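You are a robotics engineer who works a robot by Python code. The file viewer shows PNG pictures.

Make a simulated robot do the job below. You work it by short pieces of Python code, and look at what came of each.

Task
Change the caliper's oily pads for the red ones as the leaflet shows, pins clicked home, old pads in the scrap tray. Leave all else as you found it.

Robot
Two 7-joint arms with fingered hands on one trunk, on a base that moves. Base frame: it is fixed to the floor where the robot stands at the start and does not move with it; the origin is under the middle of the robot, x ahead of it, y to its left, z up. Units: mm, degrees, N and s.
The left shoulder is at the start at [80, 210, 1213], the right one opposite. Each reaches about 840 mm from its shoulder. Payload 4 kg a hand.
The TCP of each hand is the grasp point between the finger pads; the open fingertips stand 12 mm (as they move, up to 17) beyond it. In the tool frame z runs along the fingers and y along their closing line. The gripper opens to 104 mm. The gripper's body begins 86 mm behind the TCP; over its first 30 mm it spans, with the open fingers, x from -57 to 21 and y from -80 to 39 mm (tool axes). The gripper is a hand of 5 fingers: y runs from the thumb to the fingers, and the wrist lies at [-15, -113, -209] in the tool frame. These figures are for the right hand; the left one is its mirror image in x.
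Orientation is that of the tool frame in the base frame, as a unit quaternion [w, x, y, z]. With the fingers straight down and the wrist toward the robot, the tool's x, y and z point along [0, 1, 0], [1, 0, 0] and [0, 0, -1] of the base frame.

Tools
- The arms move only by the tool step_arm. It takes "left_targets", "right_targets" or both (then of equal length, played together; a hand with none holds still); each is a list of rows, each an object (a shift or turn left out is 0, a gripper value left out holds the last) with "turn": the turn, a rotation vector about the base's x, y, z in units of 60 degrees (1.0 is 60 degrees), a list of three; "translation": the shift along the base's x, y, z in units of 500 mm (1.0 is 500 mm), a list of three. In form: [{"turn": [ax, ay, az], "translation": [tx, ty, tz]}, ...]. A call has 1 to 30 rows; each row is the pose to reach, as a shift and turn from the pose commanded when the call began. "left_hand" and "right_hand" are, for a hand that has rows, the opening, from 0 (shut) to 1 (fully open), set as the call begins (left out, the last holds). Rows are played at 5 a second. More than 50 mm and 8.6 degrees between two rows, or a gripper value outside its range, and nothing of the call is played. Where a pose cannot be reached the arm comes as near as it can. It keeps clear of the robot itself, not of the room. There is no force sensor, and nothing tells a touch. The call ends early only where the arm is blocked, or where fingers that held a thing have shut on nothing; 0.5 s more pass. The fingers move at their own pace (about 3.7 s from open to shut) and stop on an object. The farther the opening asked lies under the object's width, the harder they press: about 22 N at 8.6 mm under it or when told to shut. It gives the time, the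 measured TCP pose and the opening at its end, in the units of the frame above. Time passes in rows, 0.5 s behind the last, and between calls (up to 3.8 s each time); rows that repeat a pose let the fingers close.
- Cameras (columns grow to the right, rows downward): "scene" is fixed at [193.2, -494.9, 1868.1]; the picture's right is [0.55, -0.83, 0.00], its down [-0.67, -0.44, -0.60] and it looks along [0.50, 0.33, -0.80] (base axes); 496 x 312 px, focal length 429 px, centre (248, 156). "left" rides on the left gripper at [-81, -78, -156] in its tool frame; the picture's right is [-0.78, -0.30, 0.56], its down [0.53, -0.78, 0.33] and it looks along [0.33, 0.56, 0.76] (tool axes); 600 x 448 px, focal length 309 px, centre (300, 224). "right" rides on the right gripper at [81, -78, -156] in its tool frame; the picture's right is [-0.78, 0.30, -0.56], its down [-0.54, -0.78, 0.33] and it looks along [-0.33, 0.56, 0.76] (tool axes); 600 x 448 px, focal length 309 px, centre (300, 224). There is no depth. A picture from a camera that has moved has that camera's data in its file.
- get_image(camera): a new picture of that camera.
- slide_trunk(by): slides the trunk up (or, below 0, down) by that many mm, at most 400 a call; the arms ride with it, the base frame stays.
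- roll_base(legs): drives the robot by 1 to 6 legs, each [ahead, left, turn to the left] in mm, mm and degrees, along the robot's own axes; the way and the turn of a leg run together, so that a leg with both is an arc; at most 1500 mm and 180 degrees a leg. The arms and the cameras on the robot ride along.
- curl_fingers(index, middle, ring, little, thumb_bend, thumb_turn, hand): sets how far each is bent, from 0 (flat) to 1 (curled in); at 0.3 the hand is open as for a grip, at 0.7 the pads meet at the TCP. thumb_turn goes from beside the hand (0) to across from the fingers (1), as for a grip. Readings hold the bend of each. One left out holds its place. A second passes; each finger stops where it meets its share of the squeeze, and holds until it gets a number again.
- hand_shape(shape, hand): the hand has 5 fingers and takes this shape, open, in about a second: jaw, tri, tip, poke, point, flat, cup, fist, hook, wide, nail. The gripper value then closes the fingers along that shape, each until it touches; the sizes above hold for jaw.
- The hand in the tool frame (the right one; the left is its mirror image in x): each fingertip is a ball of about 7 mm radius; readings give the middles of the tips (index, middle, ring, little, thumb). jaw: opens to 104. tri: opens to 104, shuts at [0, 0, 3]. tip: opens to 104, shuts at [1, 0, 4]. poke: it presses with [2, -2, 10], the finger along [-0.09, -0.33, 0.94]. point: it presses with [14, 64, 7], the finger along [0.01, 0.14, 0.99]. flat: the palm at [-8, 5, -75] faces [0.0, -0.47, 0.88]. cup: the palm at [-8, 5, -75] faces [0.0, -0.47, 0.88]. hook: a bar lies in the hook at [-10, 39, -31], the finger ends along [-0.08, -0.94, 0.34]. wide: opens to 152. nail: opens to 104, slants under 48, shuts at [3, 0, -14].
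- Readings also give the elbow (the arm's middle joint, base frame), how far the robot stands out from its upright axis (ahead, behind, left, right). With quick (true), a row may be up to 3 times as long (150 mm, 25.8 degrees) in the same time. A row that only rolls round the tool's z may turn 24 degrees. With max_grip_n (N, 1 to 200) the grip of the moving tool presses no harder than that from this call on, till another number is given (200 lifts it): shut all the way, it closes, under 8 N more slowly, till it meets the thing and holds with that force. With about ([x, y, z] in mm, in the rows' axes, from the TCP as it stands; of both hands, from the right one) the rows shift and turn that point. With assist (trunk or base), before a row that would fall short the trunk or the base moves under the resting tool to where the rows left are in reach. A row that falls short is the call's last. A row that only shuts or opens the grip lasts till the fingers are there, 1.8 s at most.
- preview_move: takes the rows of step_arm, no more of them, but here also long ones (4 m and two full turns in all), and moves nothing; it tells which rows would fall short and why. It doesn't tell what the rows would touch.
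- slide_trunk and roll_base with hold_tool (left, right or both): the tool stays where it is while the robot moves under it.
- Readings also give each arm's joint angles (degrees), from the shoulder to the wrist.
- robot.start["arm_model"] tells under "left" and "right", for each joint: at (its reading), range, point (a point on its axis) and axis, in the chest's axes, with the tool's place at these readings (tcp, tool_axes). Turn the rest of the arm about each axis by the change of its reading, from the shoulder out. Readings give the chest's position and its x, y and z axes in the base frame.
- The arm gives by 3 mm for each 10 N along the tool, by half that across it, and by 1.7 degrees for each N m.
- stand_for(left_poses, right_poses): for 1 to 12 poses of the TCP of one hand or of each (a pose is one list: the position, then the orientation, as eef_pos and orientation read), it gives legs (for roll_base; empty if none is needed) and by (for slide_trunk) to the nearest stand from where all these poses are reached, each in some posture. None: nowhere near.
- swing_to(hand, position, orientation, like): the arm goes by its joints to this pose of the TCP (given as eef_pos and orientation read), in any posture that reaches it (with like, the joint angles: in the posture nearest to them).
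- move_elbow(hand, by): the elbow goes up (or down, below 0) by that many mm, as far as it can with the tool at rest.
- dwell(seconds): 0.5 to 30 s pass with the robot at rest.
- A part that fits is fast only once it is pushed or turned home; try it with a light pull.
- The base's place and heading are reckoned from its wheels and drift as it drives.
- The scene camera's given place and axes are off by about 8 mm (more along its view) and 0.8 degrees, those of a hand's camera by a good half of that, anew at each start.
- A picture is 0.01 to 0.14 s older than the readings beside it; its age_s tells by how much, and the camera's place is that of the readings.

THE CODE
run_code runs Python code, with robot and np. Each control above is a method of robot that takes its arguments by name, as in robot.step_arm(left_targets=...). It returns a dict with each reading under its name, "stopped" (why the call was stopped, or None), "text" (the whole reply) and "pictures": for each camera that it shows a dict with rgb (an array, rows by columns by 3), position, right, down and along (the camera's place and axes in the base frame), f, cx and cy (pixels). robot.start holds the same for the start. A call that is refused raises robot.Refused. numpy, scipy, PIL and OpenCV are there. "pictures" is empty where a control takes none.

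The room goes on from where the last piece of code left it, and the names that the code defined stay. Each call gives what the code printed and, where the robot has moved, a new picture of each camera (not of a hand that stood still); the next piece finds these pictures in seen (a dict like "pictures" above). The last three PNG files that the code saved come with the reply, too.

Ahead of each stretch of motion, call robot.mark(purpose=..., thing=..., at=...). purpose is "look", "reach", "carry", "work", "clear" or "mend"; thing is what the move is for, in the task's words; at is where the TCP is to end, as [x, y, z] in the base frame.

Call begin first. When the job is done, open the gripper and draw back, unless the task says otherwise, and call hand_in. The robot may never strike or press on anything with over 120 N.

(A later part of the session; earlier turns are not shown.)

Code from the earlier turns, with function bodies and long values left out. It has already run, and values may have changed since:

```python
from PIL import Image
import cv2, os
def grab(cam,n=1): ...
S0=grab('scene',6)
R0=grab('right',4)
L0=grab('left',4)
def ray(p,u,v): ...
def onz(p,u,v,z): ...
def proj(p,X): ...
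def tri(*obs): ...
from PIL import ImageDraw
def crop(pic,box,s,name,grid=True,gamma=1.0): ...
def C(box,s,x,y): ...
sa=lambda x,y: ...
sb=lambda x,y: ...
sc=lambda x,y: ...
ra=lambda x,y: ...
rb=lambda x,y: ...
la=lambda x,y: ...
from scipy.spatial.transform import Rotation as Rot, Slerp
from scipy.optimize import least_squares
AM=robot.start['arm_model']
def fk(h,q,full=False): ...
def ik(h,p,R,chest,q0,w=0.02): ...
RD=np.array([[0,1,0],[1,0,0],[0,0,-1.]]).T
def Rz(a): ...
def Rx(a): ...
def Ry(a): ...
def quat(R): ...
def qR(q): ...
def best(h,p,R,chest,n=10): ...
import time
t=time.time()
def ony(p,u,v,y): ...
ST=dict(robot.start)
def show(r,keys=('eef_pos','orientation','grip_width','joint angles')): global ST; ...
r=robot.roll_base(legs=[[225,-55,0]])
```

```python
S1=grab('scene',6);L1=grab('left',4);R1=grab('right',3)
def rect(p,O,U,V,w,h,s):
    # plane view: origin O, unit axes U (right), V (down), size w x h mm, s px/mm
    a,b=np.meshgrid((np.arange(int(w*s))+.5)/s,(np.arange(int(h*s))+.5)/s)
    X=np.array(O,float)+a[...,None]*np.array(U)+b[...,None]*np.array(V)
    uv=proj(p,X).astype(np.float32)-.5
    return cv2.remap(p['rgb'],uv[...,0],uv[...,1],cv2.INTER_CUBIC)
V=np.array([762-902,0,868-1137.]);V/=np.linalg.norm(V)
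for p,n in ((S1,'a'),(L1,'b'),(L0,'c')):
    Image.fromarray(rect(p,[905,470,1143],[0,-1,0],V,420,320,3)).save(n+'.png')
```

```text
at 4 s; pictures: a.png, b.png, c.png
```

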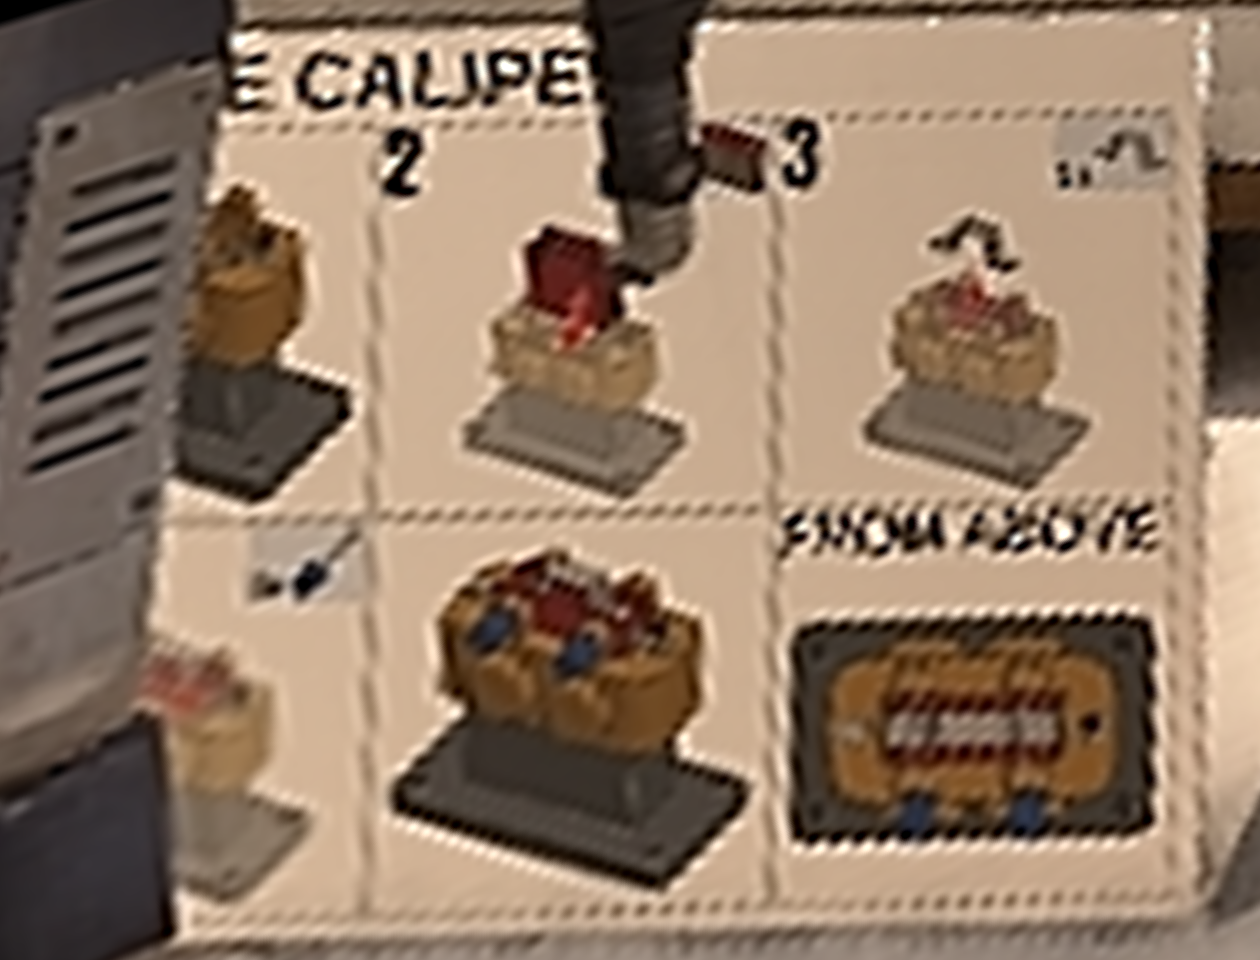

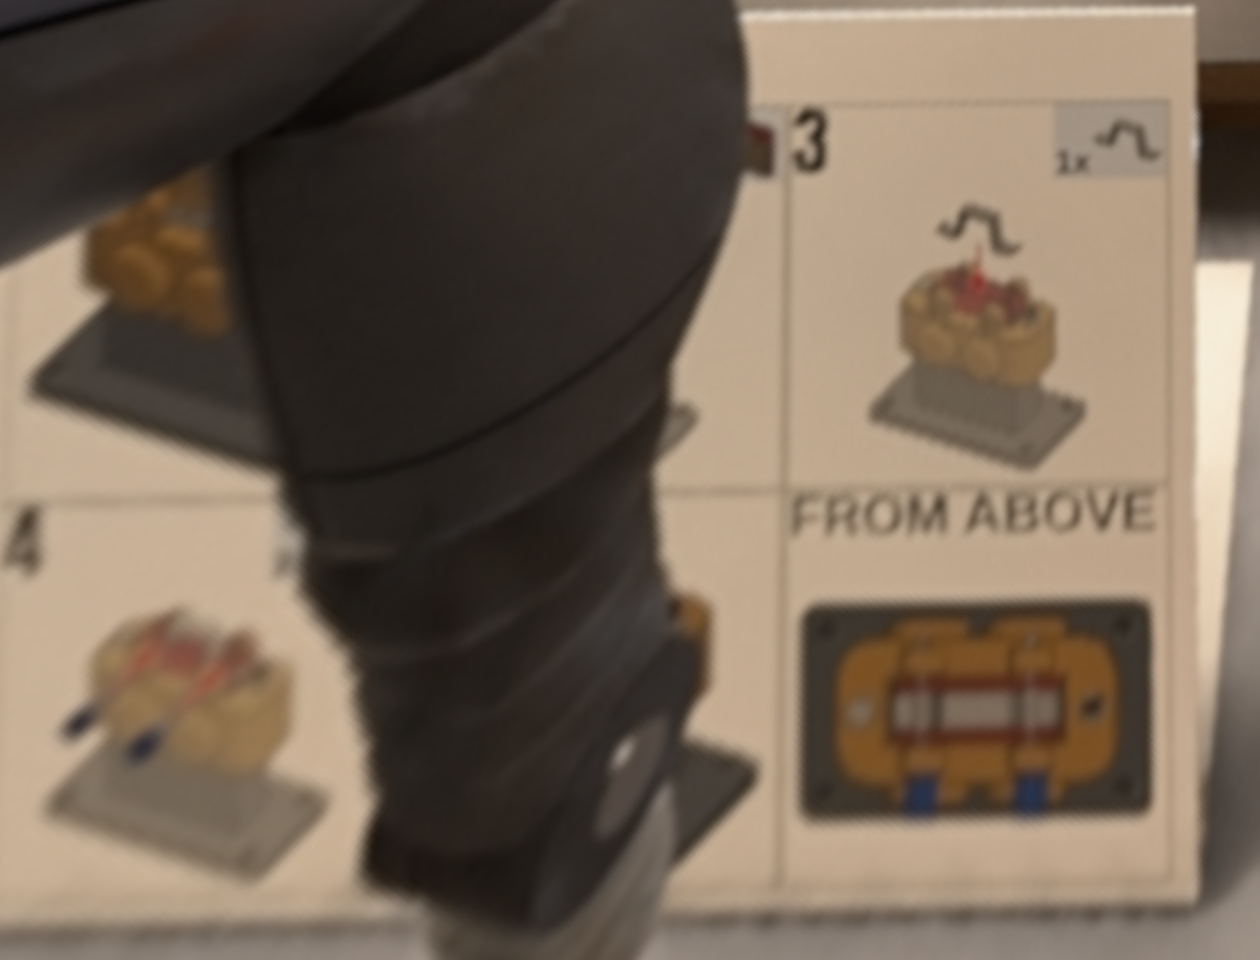

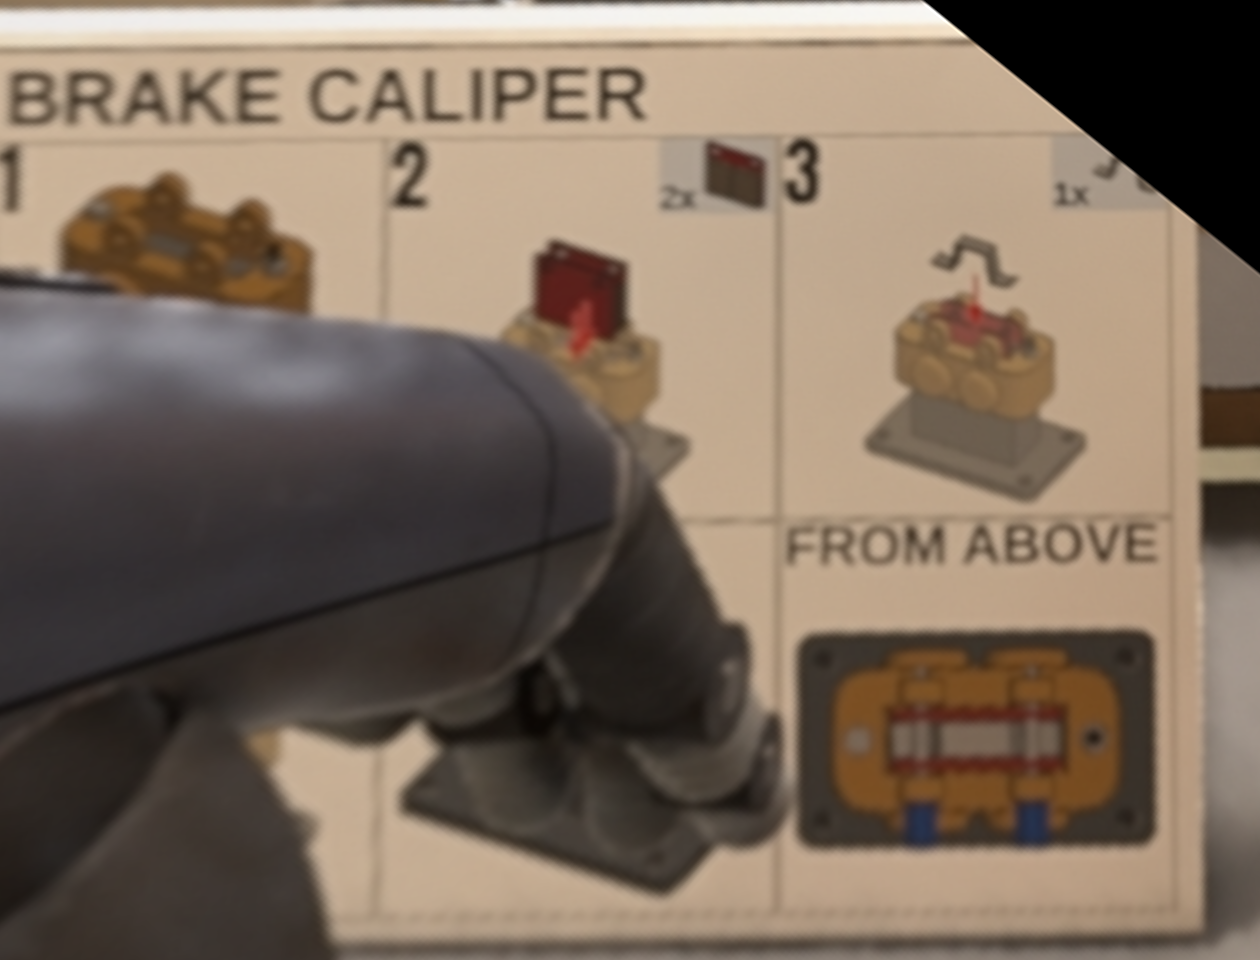

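```python
from scipy.interpolate import PchipInterpolator
def pose(h): return np.array(ST[h+'_eef_pos'],float), qR(ST[h+'_orientation'])
CMD={h:pose(h) for h in ('left','right')}
def path(h,wps,vmm=42,vdeg=7.5,n=None,ease=True,start=None):
    p0,R0_=start or CMD[h]
    ps=[p0]+[np.array(w[0],float) for w in wps]; Rs=[R0_]
    for w in wps: Rs.append(Rs[-1] if w[1] is None else w[1])
    d=[0]
    for i in range(1,len(ps)):
        vm=wps[i-1][2] if len(wps[i-1])>2 else vmm
        d.append(d[-1]+max(np.linalg.norm(ps[i]-ps[i-1])/vm,np.degrees(Rot.from_matrix(Rs[i]@Rs[i-1].T).magnitude())/vdeg,1e-3))
    d=np.array(d);P=PchipInterpolator(d,np.array(ps));S=Slerp(d,Rot.from_matrix(np.array(Rs)))
    N=n or int(np.ceil(d[-1]+(1.5 if ease and d[-1]>2 else 0)))
    while True:
        w=np.ones(N)
        if ease and N>=4: w[0]=w[-1]=.4;w[1]=w[-2]=.85
        s=np.minimum(np.cumsum(w)/w.sum()*d[-1],d[-1])
        out=[(P(x),S(x).as_matrix()) for x in s]
        pr=[(p0,R0_)]+out
        if all(np.linalg.norm(a[0]-b[0])<49.5 and np.degrees(Rot.from_matrix(a[1]@b[1].T).magnitude())<8.5 for a,b in zip(pr,pr[1:])): return out
        N+=1
def rows(h,poses,start=None):
    p0,R0_=start or CMD[h]
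    return [{'translation':((p-p0)/500).tolist(),'turn':(np.degrees(Rot.from_matrix(R@R0_.T).as_rotvec())/60).tolist()} for p,R in poses]
LOG=[]
def play(P,grip=None,**kw):
    n=max(len(v) for v in P.values())
    P={h:v+[v[-1]]*(n-len(v)) for h,v in P.items()}
    for i in range(0,n,30):
        a={h+'_targets':rows(h,v[i:i+30]) for h,v in P.items()}
        if i==0:
            for h,g in (grip or {}).items(): a[h+'_hand']=g/104
        r=robot.step_arm(**a,**kw); show(r)
        for h,v in P.items():
            CMD[h]=v[min(i+29,n-1)]
            p,R=pose(h);print('   ',h,'meas-cmd',np.round(p-CMD[h][0],1),np.round(np.degrees(Rot.from_matrix(R@CMD[h][1].T).as_rotvec()),2).tolist())
            LOG.append((h,r['clock'],CMD[h],(p,R)))
        if r['stopped']:
            print(r['text'])
            for h in P: CMD[h]=pose(h)
            break
    return r
def go(h,wps,g=None,vmm=42,vdeg=7.5,n=None,ease=True,hold=0,**kw):
    p=path(h,wps,vmm,vdeg,n,ease);p=p+[p[-1]]*hold
    return play({h:p},None if g is None else {h:g},**kw)
def prev(h,wps,**k):
    p=path(h,wps,**k)
    if len(p)>30:p=p[::-2][::-1]
    print(robot.preview_move(**{h+'_targets':rows(h,p)})['text'])
V={}
def snap(name,cam,n=4):
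    p=grab(cam,n);p['cam']=cam
    if cam!='scene': p['tcp']=pose(cam);p['cmd']=CMD[cam]
    p['st']=dict(ST);V[name]=p;return p
RR=Rz(90)@RD; RL=Rz(-90)@RD
prev('right',[([680,-290,1075],RR)])
robot.mark(purpose='reach',thing='right pin',at=[680,-290,1075])
r=robot.hand_shape(shape='tip',hand='right');show(r);print(r['right_fingertips'],r['right_bend'])
r=go('right',[([680,-290,1075],RR)],g=32);print(r['right_fingertips'],r['right_bend'])
snap('r2','right');crop(V['r2'],(130,80,380,300),4.5,'a.png')
```

```text
every row is in reach
right fingertips at the last pose, as now bent (base frame): [[677.0, -232.0, 1072.0], [694.0, -231.0, 1071.0], [711.0, -231.0, 1075.0], [726.0, -233.0, 1094.0], [683.0, -349.0, 1073.0]]
t 5.4 stopped None
  left eef_pos=[794.4, 97.1, 1226.8] orientation=[-0.002, 0.705, 0.709, -0.001] grip_width=103.6 joint angles=[-4.2, 55.1, -3.7, 92.2, -1.5, -110.5, 6.3]
  right eef_pos=[601.4, -635.4, 1331.6] orientation=[-0.002, 0.707, 0.708, 0.001] grip_width=97.8 joint angles=[85.4, 83.2, -33.7, 71.6, 75.8, -105.1, -22.1]
[[-0.3, 58.4, 2.2], [-9.2, -2.9, -44.3], [-25.0, -7.4, -49.8], [-37.0, -9.1, -56.3], [0.5, -59.1, 2.2]] [0.31, 0.92, 0.92, 0.92, 0.3, 0.97]
t 9.4 stopped None
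  left eef_pos=[794.1, 97.4, 1227.2] orientation=[-0.001, 0.705, 0.709, 0.0] grip_width=103.6 joint angles=[-4.3, 55.0, -3.7, 92.4, -1.6, -110.6, 6.4]
  right eef_pos=[682.0, -289.7, 1075.3] orientation=[0.0, 0.002, 1.0, -0.002] grip_width=32.9 joint angles=[57.6, 55.8, -64.7, 83.5, 87.3, -95.9, -70.2]
    right meas-cmd [2.  0.3 0.3] [-0.23, 0.0, -0.23]
[[-0.3, 22.3, 4.2], [-9.9, -3.4, -47.0], [-24.7, -7.2, -55.1], [-36.2, -8.1, -62.7], [-0.2, -23.9, 3.2]] [0.58, 0.93, 0.95, 0.96, 0.57, 1.0]
at 9 s; pictures: scene, right, left, a.png
```

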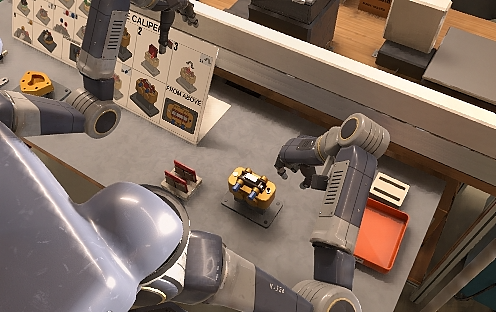

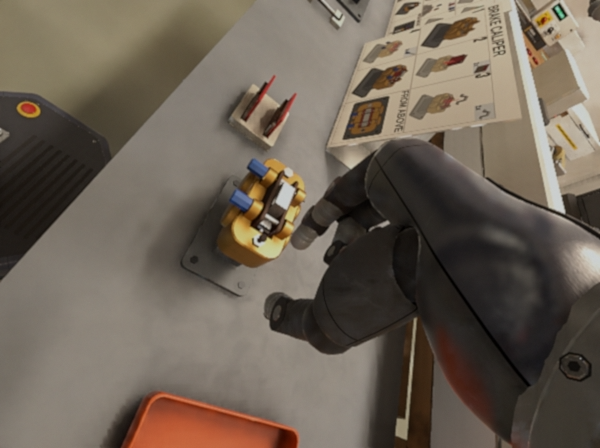

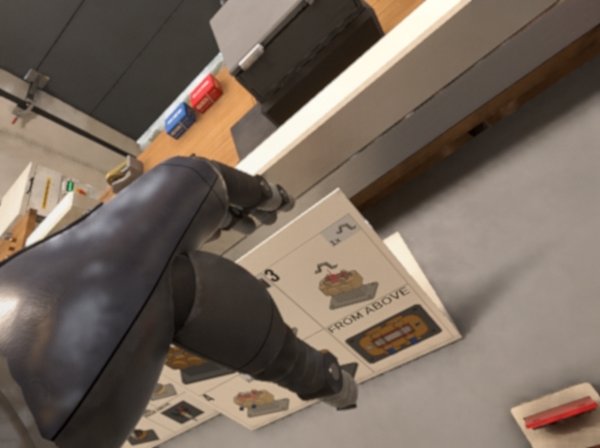

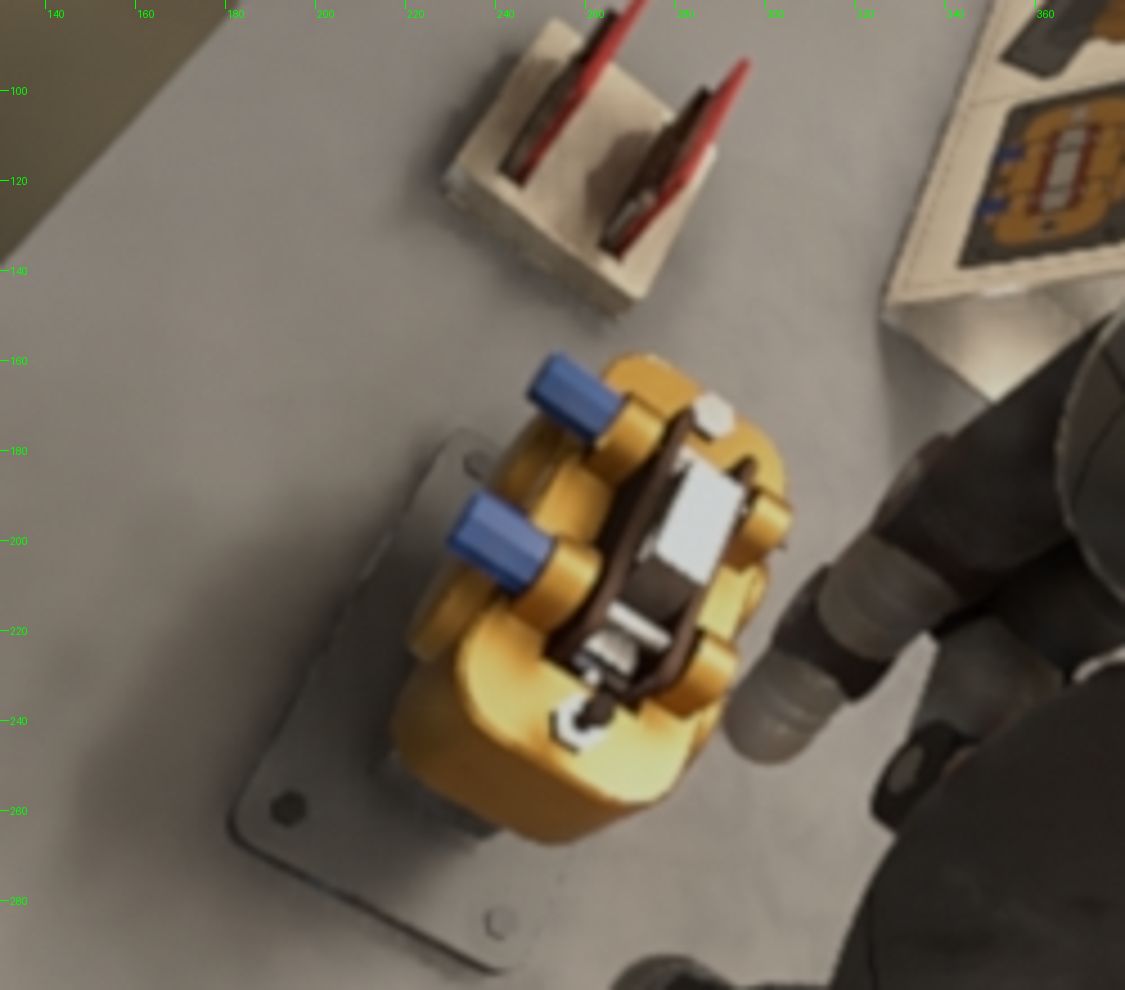

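```python
CMD={h:pose(h) for h in ('left','right')}
snap('l1','left')
W=[([735,10,1160],Rz(-45)@RD),([675,-80,1050],RL)]
prev('left',W)
robot.mark(purpose='reach',thing='left pin',at=[675,-80,1050])
r=robot.hand_shape(shape='tip',hand='left');show(r)
r=go('left',W,g=32);print(r['left_fingertips'],r['left_bend'])
snap('l2','left',6);snap('r2b','right',6);snap('s2','scene',6)
crop(V['l2'],(270,130,430,310),6,'a.png');crop(V['r2b'],(170,140,320,305),6.5,'b.png')
```

```text
every row is in reach
left fingertips at the last pose, as now bent (base frame): [[667.0, -137.0, 1048.0], [684.0, -138.0, 1047.0], [701.0, -139.0, 1051.0], [716.0, -136.0, 1070.0], [673.0, -20.0, 1049.0]]
t 10.3 stopped None
  left eef_pos=[794.1, 97.4, 1227.2] orientation=[-0.001, 0.705, 0.709, 0.0] grip_width=98.0 joint angles=[-4.3, 55.0, -3.7, 92.4, -1.6, -110.6, 6.4]
  right eef_pos=[682.0, -289.7, 1075.2] orientation=[0.0, 0.002, 1.0, -0.002] grip_width=32.9 joint angles=[57.6, 55.8, -64.7, 83.5, 87.3, -95.9, -70.2]
t 13.7 stopped None
  left eef_pos=[676.1, -79.7, 1051.0] orientation=[0.002, 1.0, 0.0, -0.001] grip_width=30.4 joint angles=[-10.5, 34.3, -10.3, 83.9, 41.3, -99.8, -56.6]
  right eef_pos=[682.1, -289.9, 1075.1] orientation=[0.0, 0.002, 1.0, -0.002] grip_width=32.9 joint angles=[57.6, 55.8, -64.7, 83.4, 87.3, -95.9, -70.2]
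    left meas-cmd [1.1 0.3 1. ] [-0.23, 0.11, 0.0]
[[-0.1, 23.2, 3.6], [9.0, -3.5, -47.0], [24.5, -7.7, -55.7], [37.0, -7.7, -62.7], [0.0, -23.5, 3.0]] [0.57, 0.93, 0.95, 0.96, 0.58, 1.0]
at 14 s; pictures: scene, left, a.png, b.png
```

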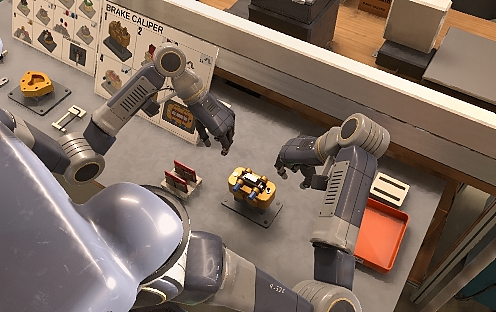

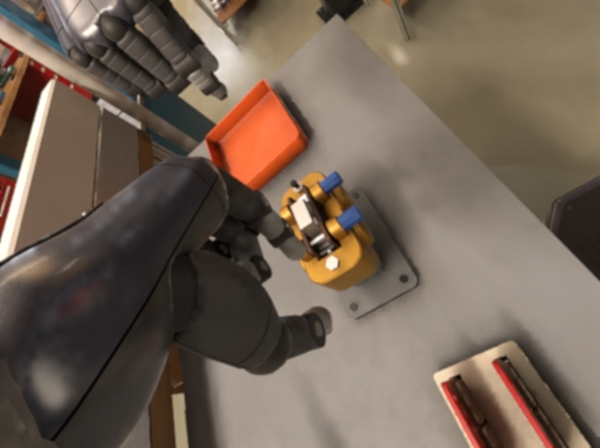

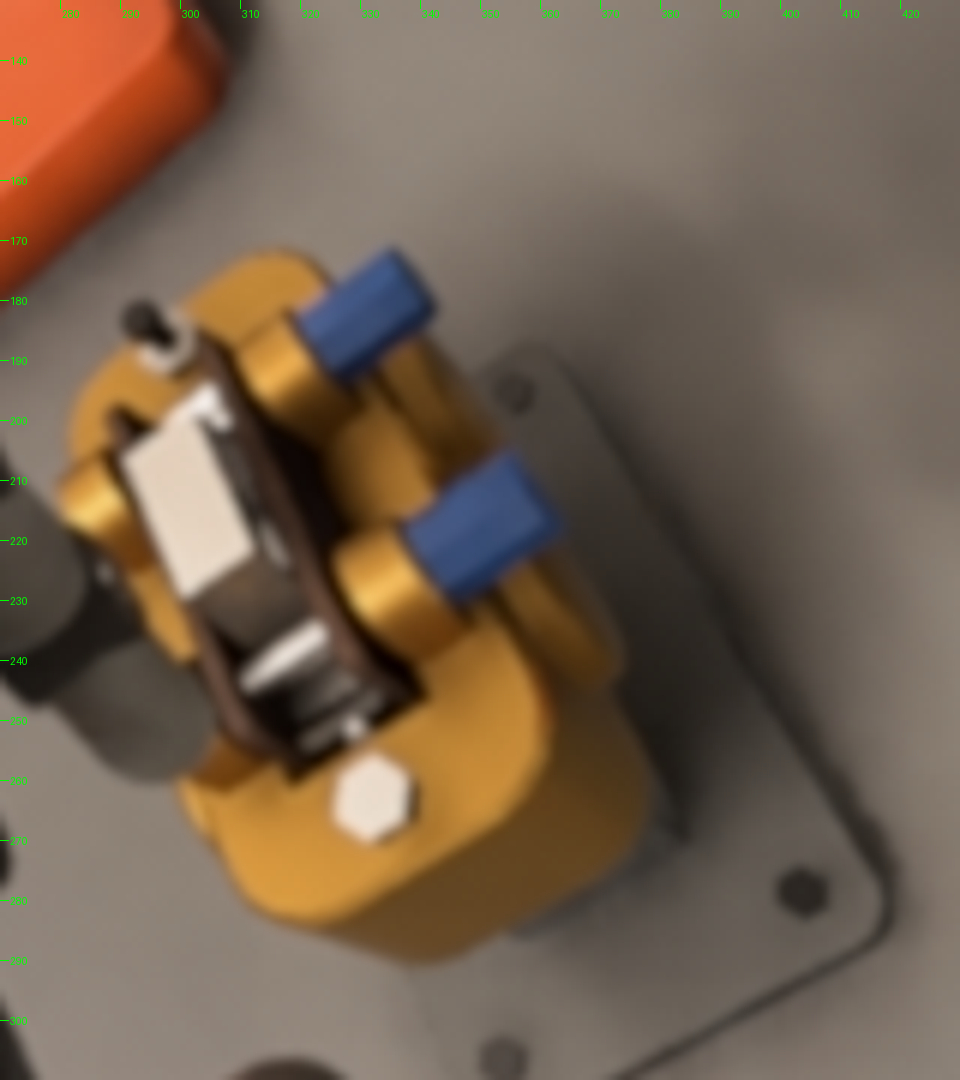

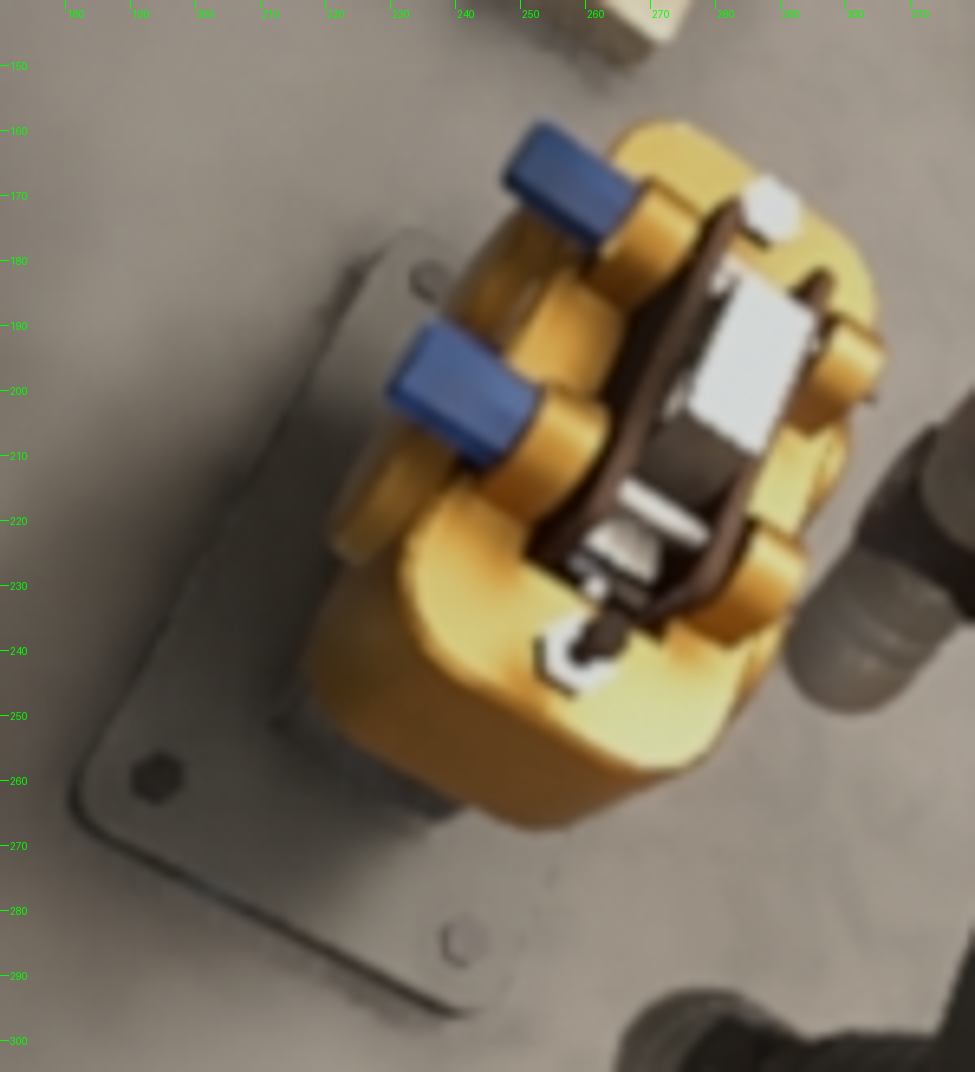

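```python
def tips(st,h):
    p=np.array(st[h+'_eef_pos']);R=qR(st[h+'_orientation']);return np.array(st[h+'_fingertips'])@R.T+p
def ball(p,X,r,n=40):
    d=X-p['position'];D=np.linalg.norm(d);d/=D;a=np.cross(d,[0,0.1,1]);a/=np.linalg.norm(a);b=np.cross(d,a)
    t=np.linspace(0,2*np.pi,n);return X+r*(np.outer(np.cos(t),a)+np.outer(np.sin(t),b))
def over(p,box,s,name,lines=(),pts=(),gamma=1.0,col=(0,255,255)):
    box=tuple(int(b) for b in box)
    im=crop(p,box,s,'/tmp/_t.jpg',gamma=gamma);d=ImageDraw.Draw(im)
    for L in lines:
        uv=(proj(p,L)-box[:2])*s;d.line([tuple(x) for x in uv],fill=col)
    for X in pts:
        x,y=(proj(p,X)-box[:2])*s;d.line([(x-4,y),(x+4,y)],fill=(255,0,255));d.line([(x,y-4),(x,y+4)],fill=(255,0,255))
    if name: im.save(name)
    return im
def hcat(ims,name):
    W=sum(i.width for i in ims);H=max(i.height for i in ims);o=Image.new('RGB',(W,H));x=0
    for i in ims:o.paste(i,(x,0));x+=i.width
    o.save(name)
p=V['l2'];T=tips(p['st'],'left');T2=tips(p['st'],'right')
over(p,(260,215,350,350),8,'a.png',[ball(p,T[i],7) for i in (0,4)],gamma=.6)
over(p,(170,40,240,110),10,'c.png',[ball(p,T2[i],7) for i in (0,4)],gamma=.7)
p=V['r2b'];over(p,(250,200,340,335),8,'b.png',[ball(p,T2[i],7) for i in (0,4)],gamma=.6)
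for k in ('l2','r2b','l1','r2'):
    p=V[k];t,R=p['tcp'];print(k,(R.T@(p['position']-t)).round(2).tolist(),(R.T@np.array([p['right'],p['down'],p['along']]).T).T.round(4).tolist())
```

```text
l2 [-80.11, -77.98, -156.05] [[-0.7765, -0.2978, 0.5554], [0.5354, -0.7766, 0.332], [0.3324, 0.5552, 0.7624]]
r2b [82.19, -77.05, -154.59] [[-0.776, 0.2957, -0.5572], [-0.5355, -0.7754, 0.3343], [-0.3332, 0.5578, 0.7602]]
l1 [-80.54, -77.28, -156.91] [[-0.7754, -0.298, 0.5568], [0.5364, -0.776, 0.3319], [0.3332, 0.556, 0.7615]]
r2 [82.29, -77.05, -154.59] [[-0.7758, 0.2959, -0.5573], [-0.5356, -0.7756, 0.3339], [-0.3335, 0.5576, 0.7602]]
at 14 s; pictures: a.png, c.png, b.png
```

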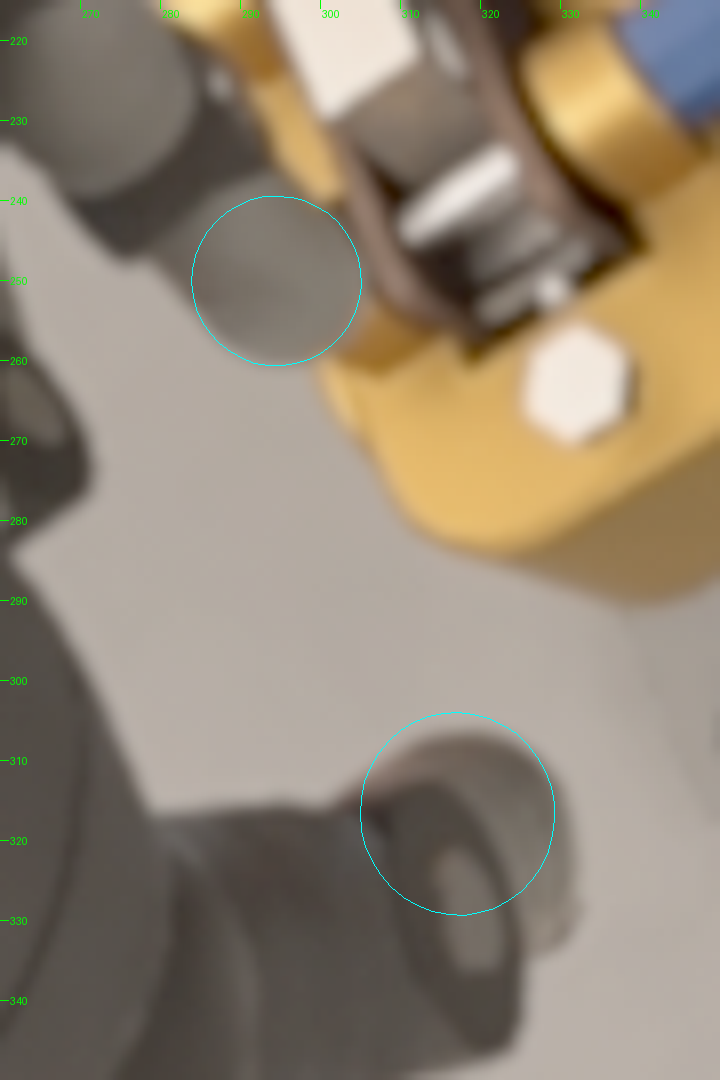

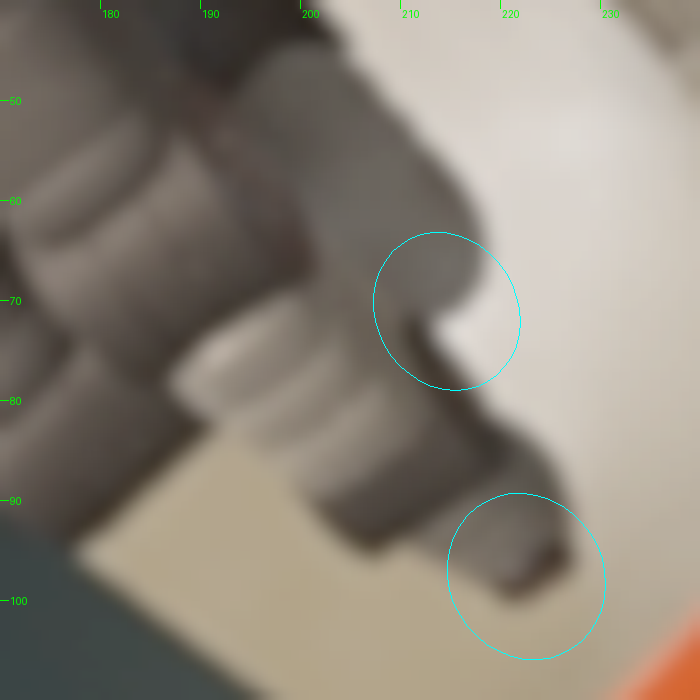

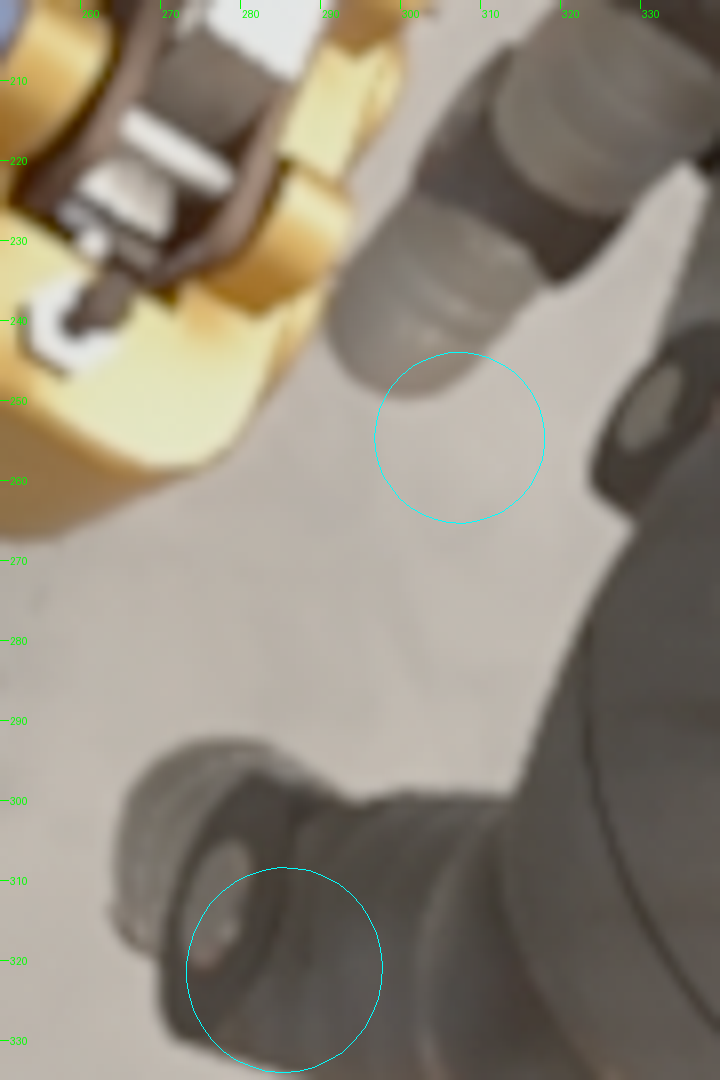

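```python
for k,p,c in (('s0',S0,'scene'),('r0',R0,'right'),('l0',L0,'left'),('r1',R1,'right')):
    p['cam']=c;V[k]=p
V['r0']['st']=V['l0']['st']={k:v for k,v in robot.start.items() if k!='pictures'}
crop(V['r2b'],(215,60,315,160),10,'a.png')
crop(V['l2'],(420,325,600,448),6,'b.png')
crop(V['l1'],(490,360,600,448),9,'c.png')
print(R1['position'],L1['position'],V['l1']['position'])
```

```text
[ 519.7 -553.2 1488.9] [ 713.5   18.1 1384.9] [ 717.5   16.2 1384.1]
at 14 s; pictures: a.png, b.png, c.png
```

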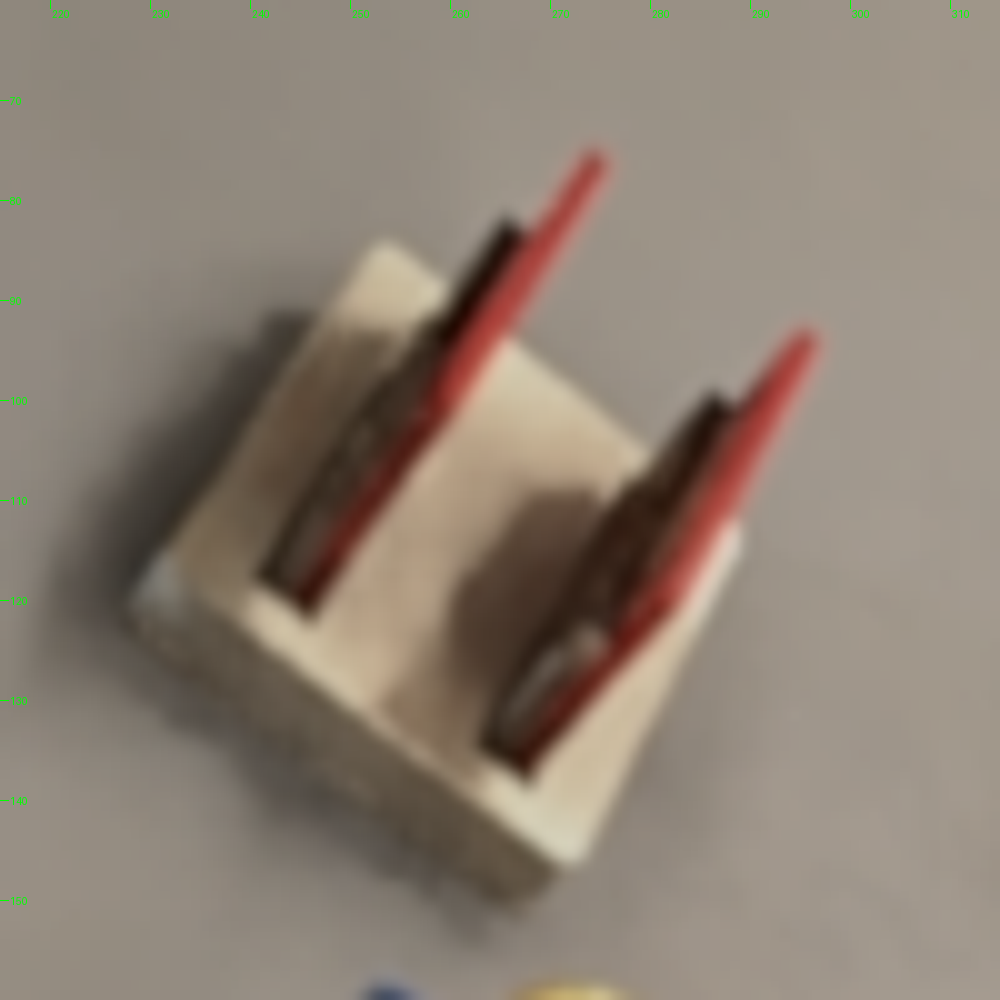

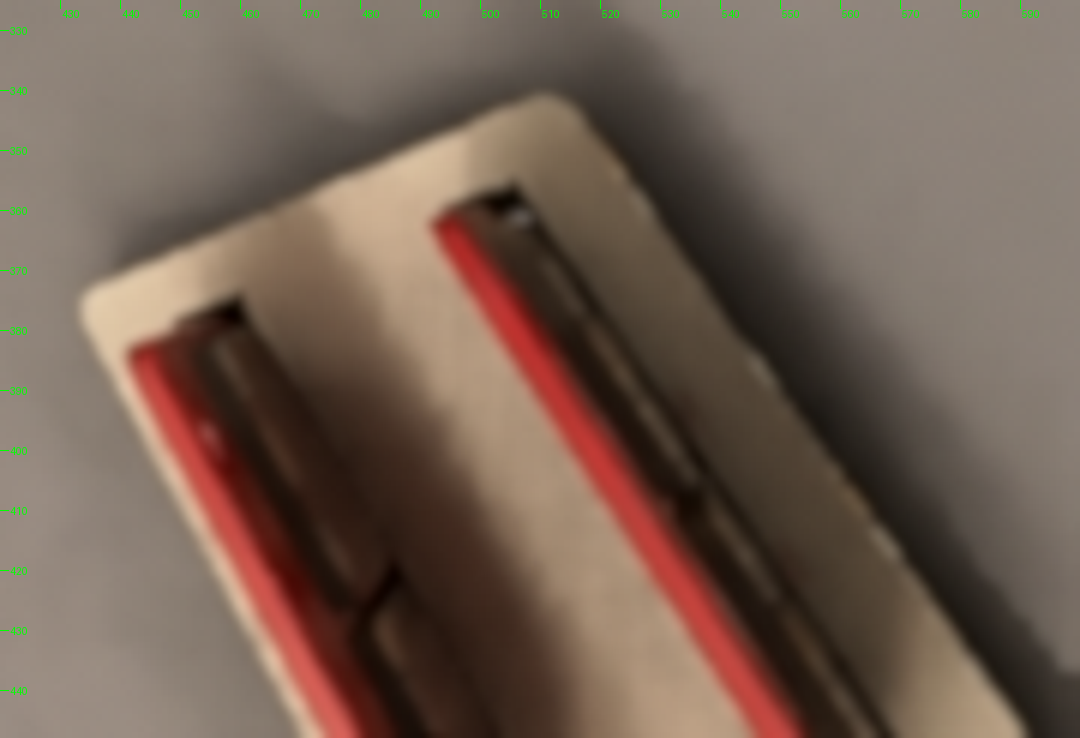

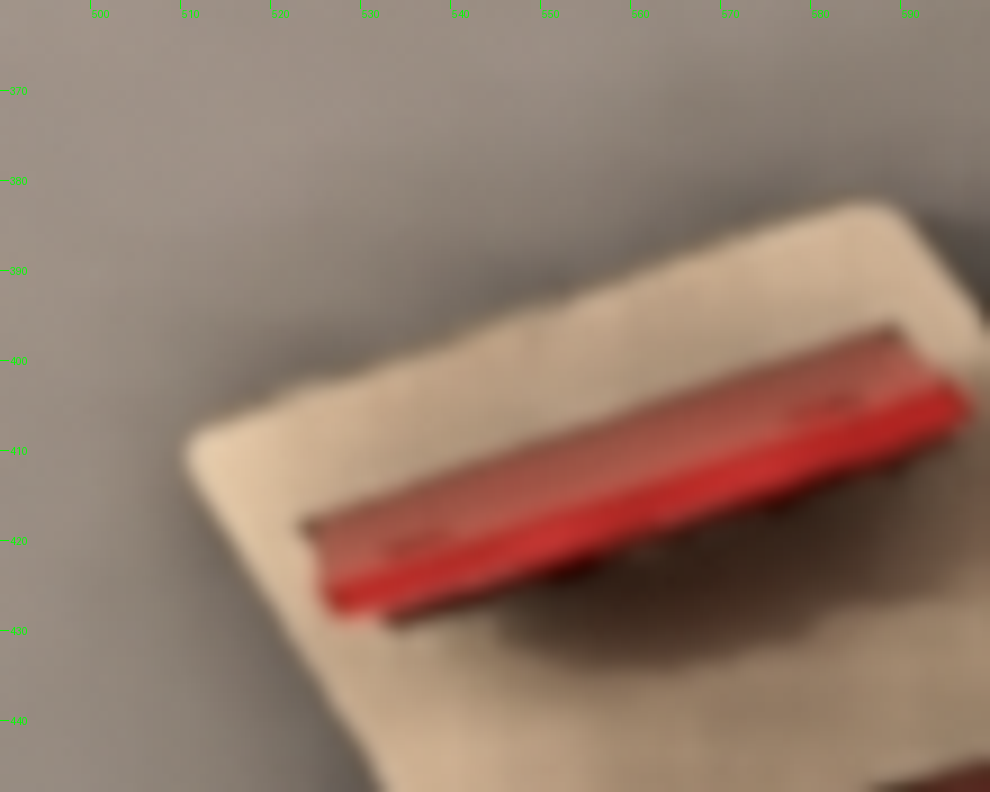

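```python
OBS={}
def ob(view,box,s,sig=0.5,**pts):
    for n,(x,y) in pts.items(): OBS[(view,n)]=(box[0]+x/s,box[1]+y/s,sig)
ob('l2',(270,130),6,b_nl=(803,892),b_fl=(504,1060),b_nr=(514,392),hex=(372,797),nip=(142,318),c_fl=(187,600),c_nl=(256,548),c_fr=(122,460),c_nr=(189,415))
ob('r2b',(170,140),6.5,b_nr=(157,778),b_fr=(464,942),b_nl=(430,283),hex=(771,207),nip=(607,632),c_fr=(757,452),c_nr=(688,402),c_fl=(815,312),c_nl=(750,268))
ob('s0',(205,150),12,b_nr=(726,866),b_fr=(875,642),b_nl=(250,604),hex=(365,288),nip=(762,470))
ob('r0',(0,0),9,b_nr=(521,405),b_fr=(784,234))
ob('r2b',(215,60),10,.8,h_nl=(385,238),h_fr=(575,866),h_fl=(743,540),pn_l=(598,152),pf_l=(808,333),pf_r=(662,598),pn_r=(437,408),sn_nr=(255,578),sf_nr=(478,742))
ob('l2',(420,325),6,.8,h_fr=(80,302),h_nr=(556,92),pf_r=(140,348),pn_r=(445,218),sn_nr=(519,183),sf_nr=(242,294))
ob('l1',(490,360),9,.8,h_fl=(185,448),h_fr=(878,200),pf_l=(325,602),pf_r=(962,398))
ob('l0',(410,130),7,.8,h_fl=(114,545),h_nl=(385,908),h_nr=(988,575),pf_l=(148,450),pf_r=(605,167),pn_l=(312,665),pn_r=(822,374),sn_nr=(868,542),sf_nr=(667,342))
ob('s0',(150,150),16,.8,h_nl=(165,535),h_nr=(580,775),h_fr=(838,465),pf_l=(392,163),pf_r=(715,338),pn_l=(240,332),pn_r=(578,512))
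# leaflet matches
Vv=np.array([762-902,0,868-1137.]);Vv/=np.linalg.norm(Vv);O=np.array([905,470,1143.]);U=np.array([0,-1,0.])
def planematch(views,O,U,Vv,w,h,s,feats,tag,half=14,search=25,thr=.8,cams=None):
    cams=cams or V
    G={k:cv2.GaussianBlur(rect(cams[k],O,U,Vv,w,h,s),(0,0),1.5).astype(np.float32) for k in views}
    for i,(ref,a,b) in enumerate(feats):
        x,y=int(a*s),int(b*s);hh=int(half*s);ss=int(search*s);T=G[ref][y-hh:y+hh,x-hh:x+hh];got=[]
        for k in views:
            x0,y0=max(0,x-hh-ss),max(0,y-hh-ss);M=cv2.matchTemplate(G[k][y0:y+hh+ss,x0:x+hh+ss],T,cv2.TM_CCOEFF_NORMED)
            _,mx,_,l=cv2.minMaxLoc(M)
            if mx>thr:
                uv=proj(cams[k],O+U*(x0+l[0]+hh)/s+Vv*(y0+l[1]+hh)/s);OBS[(k,f'{tag}{i}')]=(uv[0],uv[1],.4);got.append((k,round(mx,2)))
        print(tag,i,got)
planematch(['l0','l1','r2','s2'],O,U,Vv,420,320,3,[('l0',a/3,b/3) for a,b in [(80,95),(220,95),(400,95),(600,90),(410,178),(800,175),(975,262),(975,350),(850,680),(1110,680),(1110,810),(920,820),(580,270),(170,205)]],'lf')
planematch(['r0','r1','s0'],np.array([1020,-330,885.]),np.array([0,-1,0.]),np.array([-1,0,0.]),260,200,3,[('s0',135,85)],'wb',half=45,search=30,thr=.7)
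TIPOBS=[('l2','left',0,(294.6,249.6),.7),('r2b','right',0,(301.2,239.2),.7),('l2','right',0,(220.3,92.3),1.5)]
PRE={'s0','s2','r0','l0'}
CAL={'left':np.zeros(6),'right':np.zeros(6),'scene':np.zeros(6),'base':np.zeros(3)};DV={}
def cal(k,CALx=None,dv=None):
    p=V[k] if isinstance(k,str) else k;c=CALx or CAL
    A=np.array([p['right'],p['down'],p['along']]).T;x=c[p['cam']]
    pos=p['position']+A@x[:3];A=A@Rot.from_rotvec(np.radians(x[3:])).as_matrix()
    if p['cam']=='scene' or (isinstance(k,str) and k in PRE):
        b=c['base'];Q=Rz(b[2]);c0=np.array([220,-55,0]);pos=Q@(pos-c0)+c0+[b[0],b[1],0];A=Q@A
    if dv is None and CALx is None and isinstance(k,str): dv=DV.get(k)
    if dv is not None: pos=pos+dv[:3];A=Rot.from_rotvec(np.radians(dv[3:])).as_matrix()@A
    q=dict(p);q.update(position=pos,right=A[:,0],down=A[:,1],along=A[:,2]);return q
PT={}
def BA(verbose=True):
    global CAL
    names=sorted({n for (_,n) in OBS if sum(1 for (v,m) in OBS if m==n)>=2});views=sorted({v for v,_ in OBS}|{t[0] for t in TIPOBS})
    hv=[v for v in views if V[v]['cam']!='scene']
    X0=np.array([tri(*[(cal(v),o[0],o[1]) for (v,m),o in OBS.items() if m==n])[0] for n in names])
    idx={v:[(names.index(n),o) for (w,n),o in OBS.items() if w==v and n in names] for v in views}
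    def un(x): return {'left':x[:6],'right':x[6:12],'scene':x[12:18],'base':x[18:21]},{v:x[21+6*i:27+6*i] for i,v in enumerate(hv)},x[21+6*len(hv):].reshape(-1,3)
    def f(x,rep=False):
        c,dv,X=un(x);res=[c['left']/([5]*3+[.5]*3),c['right']/([5]*3+[.5]*3),c['scene']/([8,8,16]+[.8]*3),c['base']/[4,4,.4]]
        cs={v:cal(v,c,dv.get(v)) for v in views}
        for v in hv: res.append(dv[v]/([.3]*3+[.06]*3))
        for v in views:
            if not idx[v]:continue
            o=np.array([a[1] for a in idx[v]]);e=proj(cs[v],X[[a[0] for a in idx[v]]])-o[:,:2];res.append((e/o[:,2:]).ravel())
            if rep: print(v,'rms %.2f'%np.sqrt((e**2).mean()),[(names[a[0]],np.round(b,1).tolist()) for a,b in zip(idx[v],e) if abs(b).max()>1.2],dv[v].round(2).tolist() if v in dv else '')
        for v,h,i,uv,sg in TIPOBS:
            e=proj(cs[v] if V[v]['cam']!=h else cal(v,c,np.zeros(6)),tips(V[v]['st'],h)[i])-uv;res.append(e/sg)
            if rep:print('tip',v,h,e)
        for grp in (['b_nl','b_nr','b_fr','b_fl'],['h_nl','h_nr','h_fl','h_fr','sn_nr','sf_nr']):
            z=np.array([X[names.index(n),2] for n in grp if n in names]);res.append((z-z.mean())/.3)
        return np.concatenate(res)
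    x0=np.r_[CAL['left'],CAL['right'],CAL['scene'],CAL['base'],np.zeros(6*len(hv)),X0.ravel()]
    s=least_squares(f,x0,loss='soft_l1',f_scale=2,x_scale='jac');f(s.x,verbose)
    c,dv,X=un(s.x);CAL.update(c);DV.update(dv);PT.update(zip(names,X))
    sd=np.sqrt(np.diag(np.linalg.inv(s.jac.T@s.jac)));cs,_,Xs=un(sd)
    for k in c:print(k,c[k].round(2).tolist(),'sd',cs[k].round(2).tolist())
    for n,a,b in zip(names,X,Xs):
        if not n.startswith('lf'):print(n,a,b)
BA()
```

```text
lf 0 [('l0', 1.0), ('r2', 0.85), ('s2', 0.91)]
lf 1 [('l0', 1.0), ('r2', 0.88), ('s2', 0.89)]
lf 2 [('l0', 1.0), ('r2', 0.83), ('s2', 0.89)]
lf 3 [('l0', 1.0), ('r2', 0.9), ('s2', 0.9)]
lf 4 [('l0', 1.0), ('r2', 0.92), ('s2', 0.94)]
lf 5 [('l0', 1.0), ('l1', 0.99), ('r2', 0.93)]
lf 6 [('l0', 1.0), ('l1', 0.99), ('r2', 0.96), ('s2', 0.85)]
lf 7 [('l0', 1.0), ('l1', 0.97), ('r2', 0.95)]
lf 8 [('l0', 1.0), ('l1', 0.99), ('r2', 0.97)]
lf 9 [('l0', 1.0), ('l1', 0.99), ('r2', 0.96), ('s2', 0.9)]
lf 10 [('l0', 1.0), ('l1', 0.99), ('r2', 0.98), ('s2', 0.93)]
lf 11 [('l0', 1.0), ('l1', 0.99), ('r2', 0.98), ('s2', 0.93)]
lf 12 [('l0', 1.0), ('r2', 0.98)]
lf 13 [('l0', 1.0), ('r2', 0.99), ('s2', 0.95)]
wb 0 [('r0', 0.9), ('r1', 0.95), ('s0', 1.0)]
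l0 rms 0.19 [] [-0.02, 0.03, -0.01, 0.01, 0.0, 0.0]
l1 rms 0.17 [] [-0.01, -0.02, 0.02, -0.01, 0.0, 0.0]
l2 rms 0.21 [] [0.1, -0.02, 0.01, -0.0, -0.02, 0.0]
r0 rms 0.05 [] [0.03, -0.01, 0.02, -0.0, -0.02, -0.01]
r1 rms 0.04 [] [-0.01, -0.01, -0.01, -0.0, 0.01, -0.0]
r2 rms 0.09 [] [-0.04, -0.01, -0.04, -0.02, 0.01, 0.01]
r2b rms 0.29 [] [-0.03, 0.04, 0.02, 0.01, 0.0, 0.01]
s0 rms 0.25 [] 
s2 rms 0.12 [] 
tip l2 left [ 0.3 -0.2]
tip r2b right [0.1 0.3]
tip l2 right [-0.6  0.3]
left [-0.16, -0.74, 7.08, -0.52, -0.01, 0.49] sd [0.8, 0.83, 1.14, 0.19, 0.18, 0.1]
right [3.72, 10.34, 5.78, 0.01, 0.1, -0.1] sd [0.72, 0.89, 1.41, 0.18, 0.14, 0.1]
scene [0.2, 1.76, -5.34, -0.34, 0.01, 0.89] sd [4.65, 4.9, 2.86, 0.24, 0.22, 0.14]
base [2.17, 2.22, 0.2] sd [0.73, 1.43, 0.13]
b_fr [ 724.3 -235.7  862.2] [0.8 0.8 1.2]
b_nl [ 656.2 -110.8  862.2] [0.6 0.7 1.2]
b_nr [ 658.2 -237.   862.3] [0.7 0.7 1.1]
c_fl [ 696.5 -157.8  982.3] [0.6 0.6 0.9]
c_fr [ 697.6 -187.9  982.2] [0.6 0.6 0.9]
c_nl [ 682.9 -158.6  982.3] [0.6 0.6 0.9]
c_nr [ 684.  -187.5  981.9] [0.6 0.6 0.9]
h_fl [672.7  71.3 869.4] [0.9 0.9 1.3]
h_fr [674.6 -17.2 869.4] [0.7 0.7 1.3]
h_nl [597.8  69.9 869.4] [0.9 1.  1.3]
h_nr [600.1 -18.9 869.4] [0.7 0.7 1.3]
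hex [ 689.2 -124.1  960. ] [0.6 0.6 1. ]
nip [ 690.7 -222.4  969.2] [0.6 0.6 1. ]
pf_l [659.4  60.9 916.8] [0.8 0.8 1.6]
pf_r [659.8  -8.4 915.7] [0.6 0.6 1.4]
pn_l [618.   59.8 917.4] [0.9 0.9 1.8]
pn_r [618.8  -9.2 916.6] [0.6 0.6 1.5]
sf_nr [652.6  -9.9 869.5] [0.7 0.7 1.3]
sn_nr [611.4 -10.5 869.4] [0.7 0.7 1.3]
wb0 [ 935.7 -467.5  866.9] [3.1 1.3 3.6]
at 14 s; pictures: none, as the robot has not moved
```

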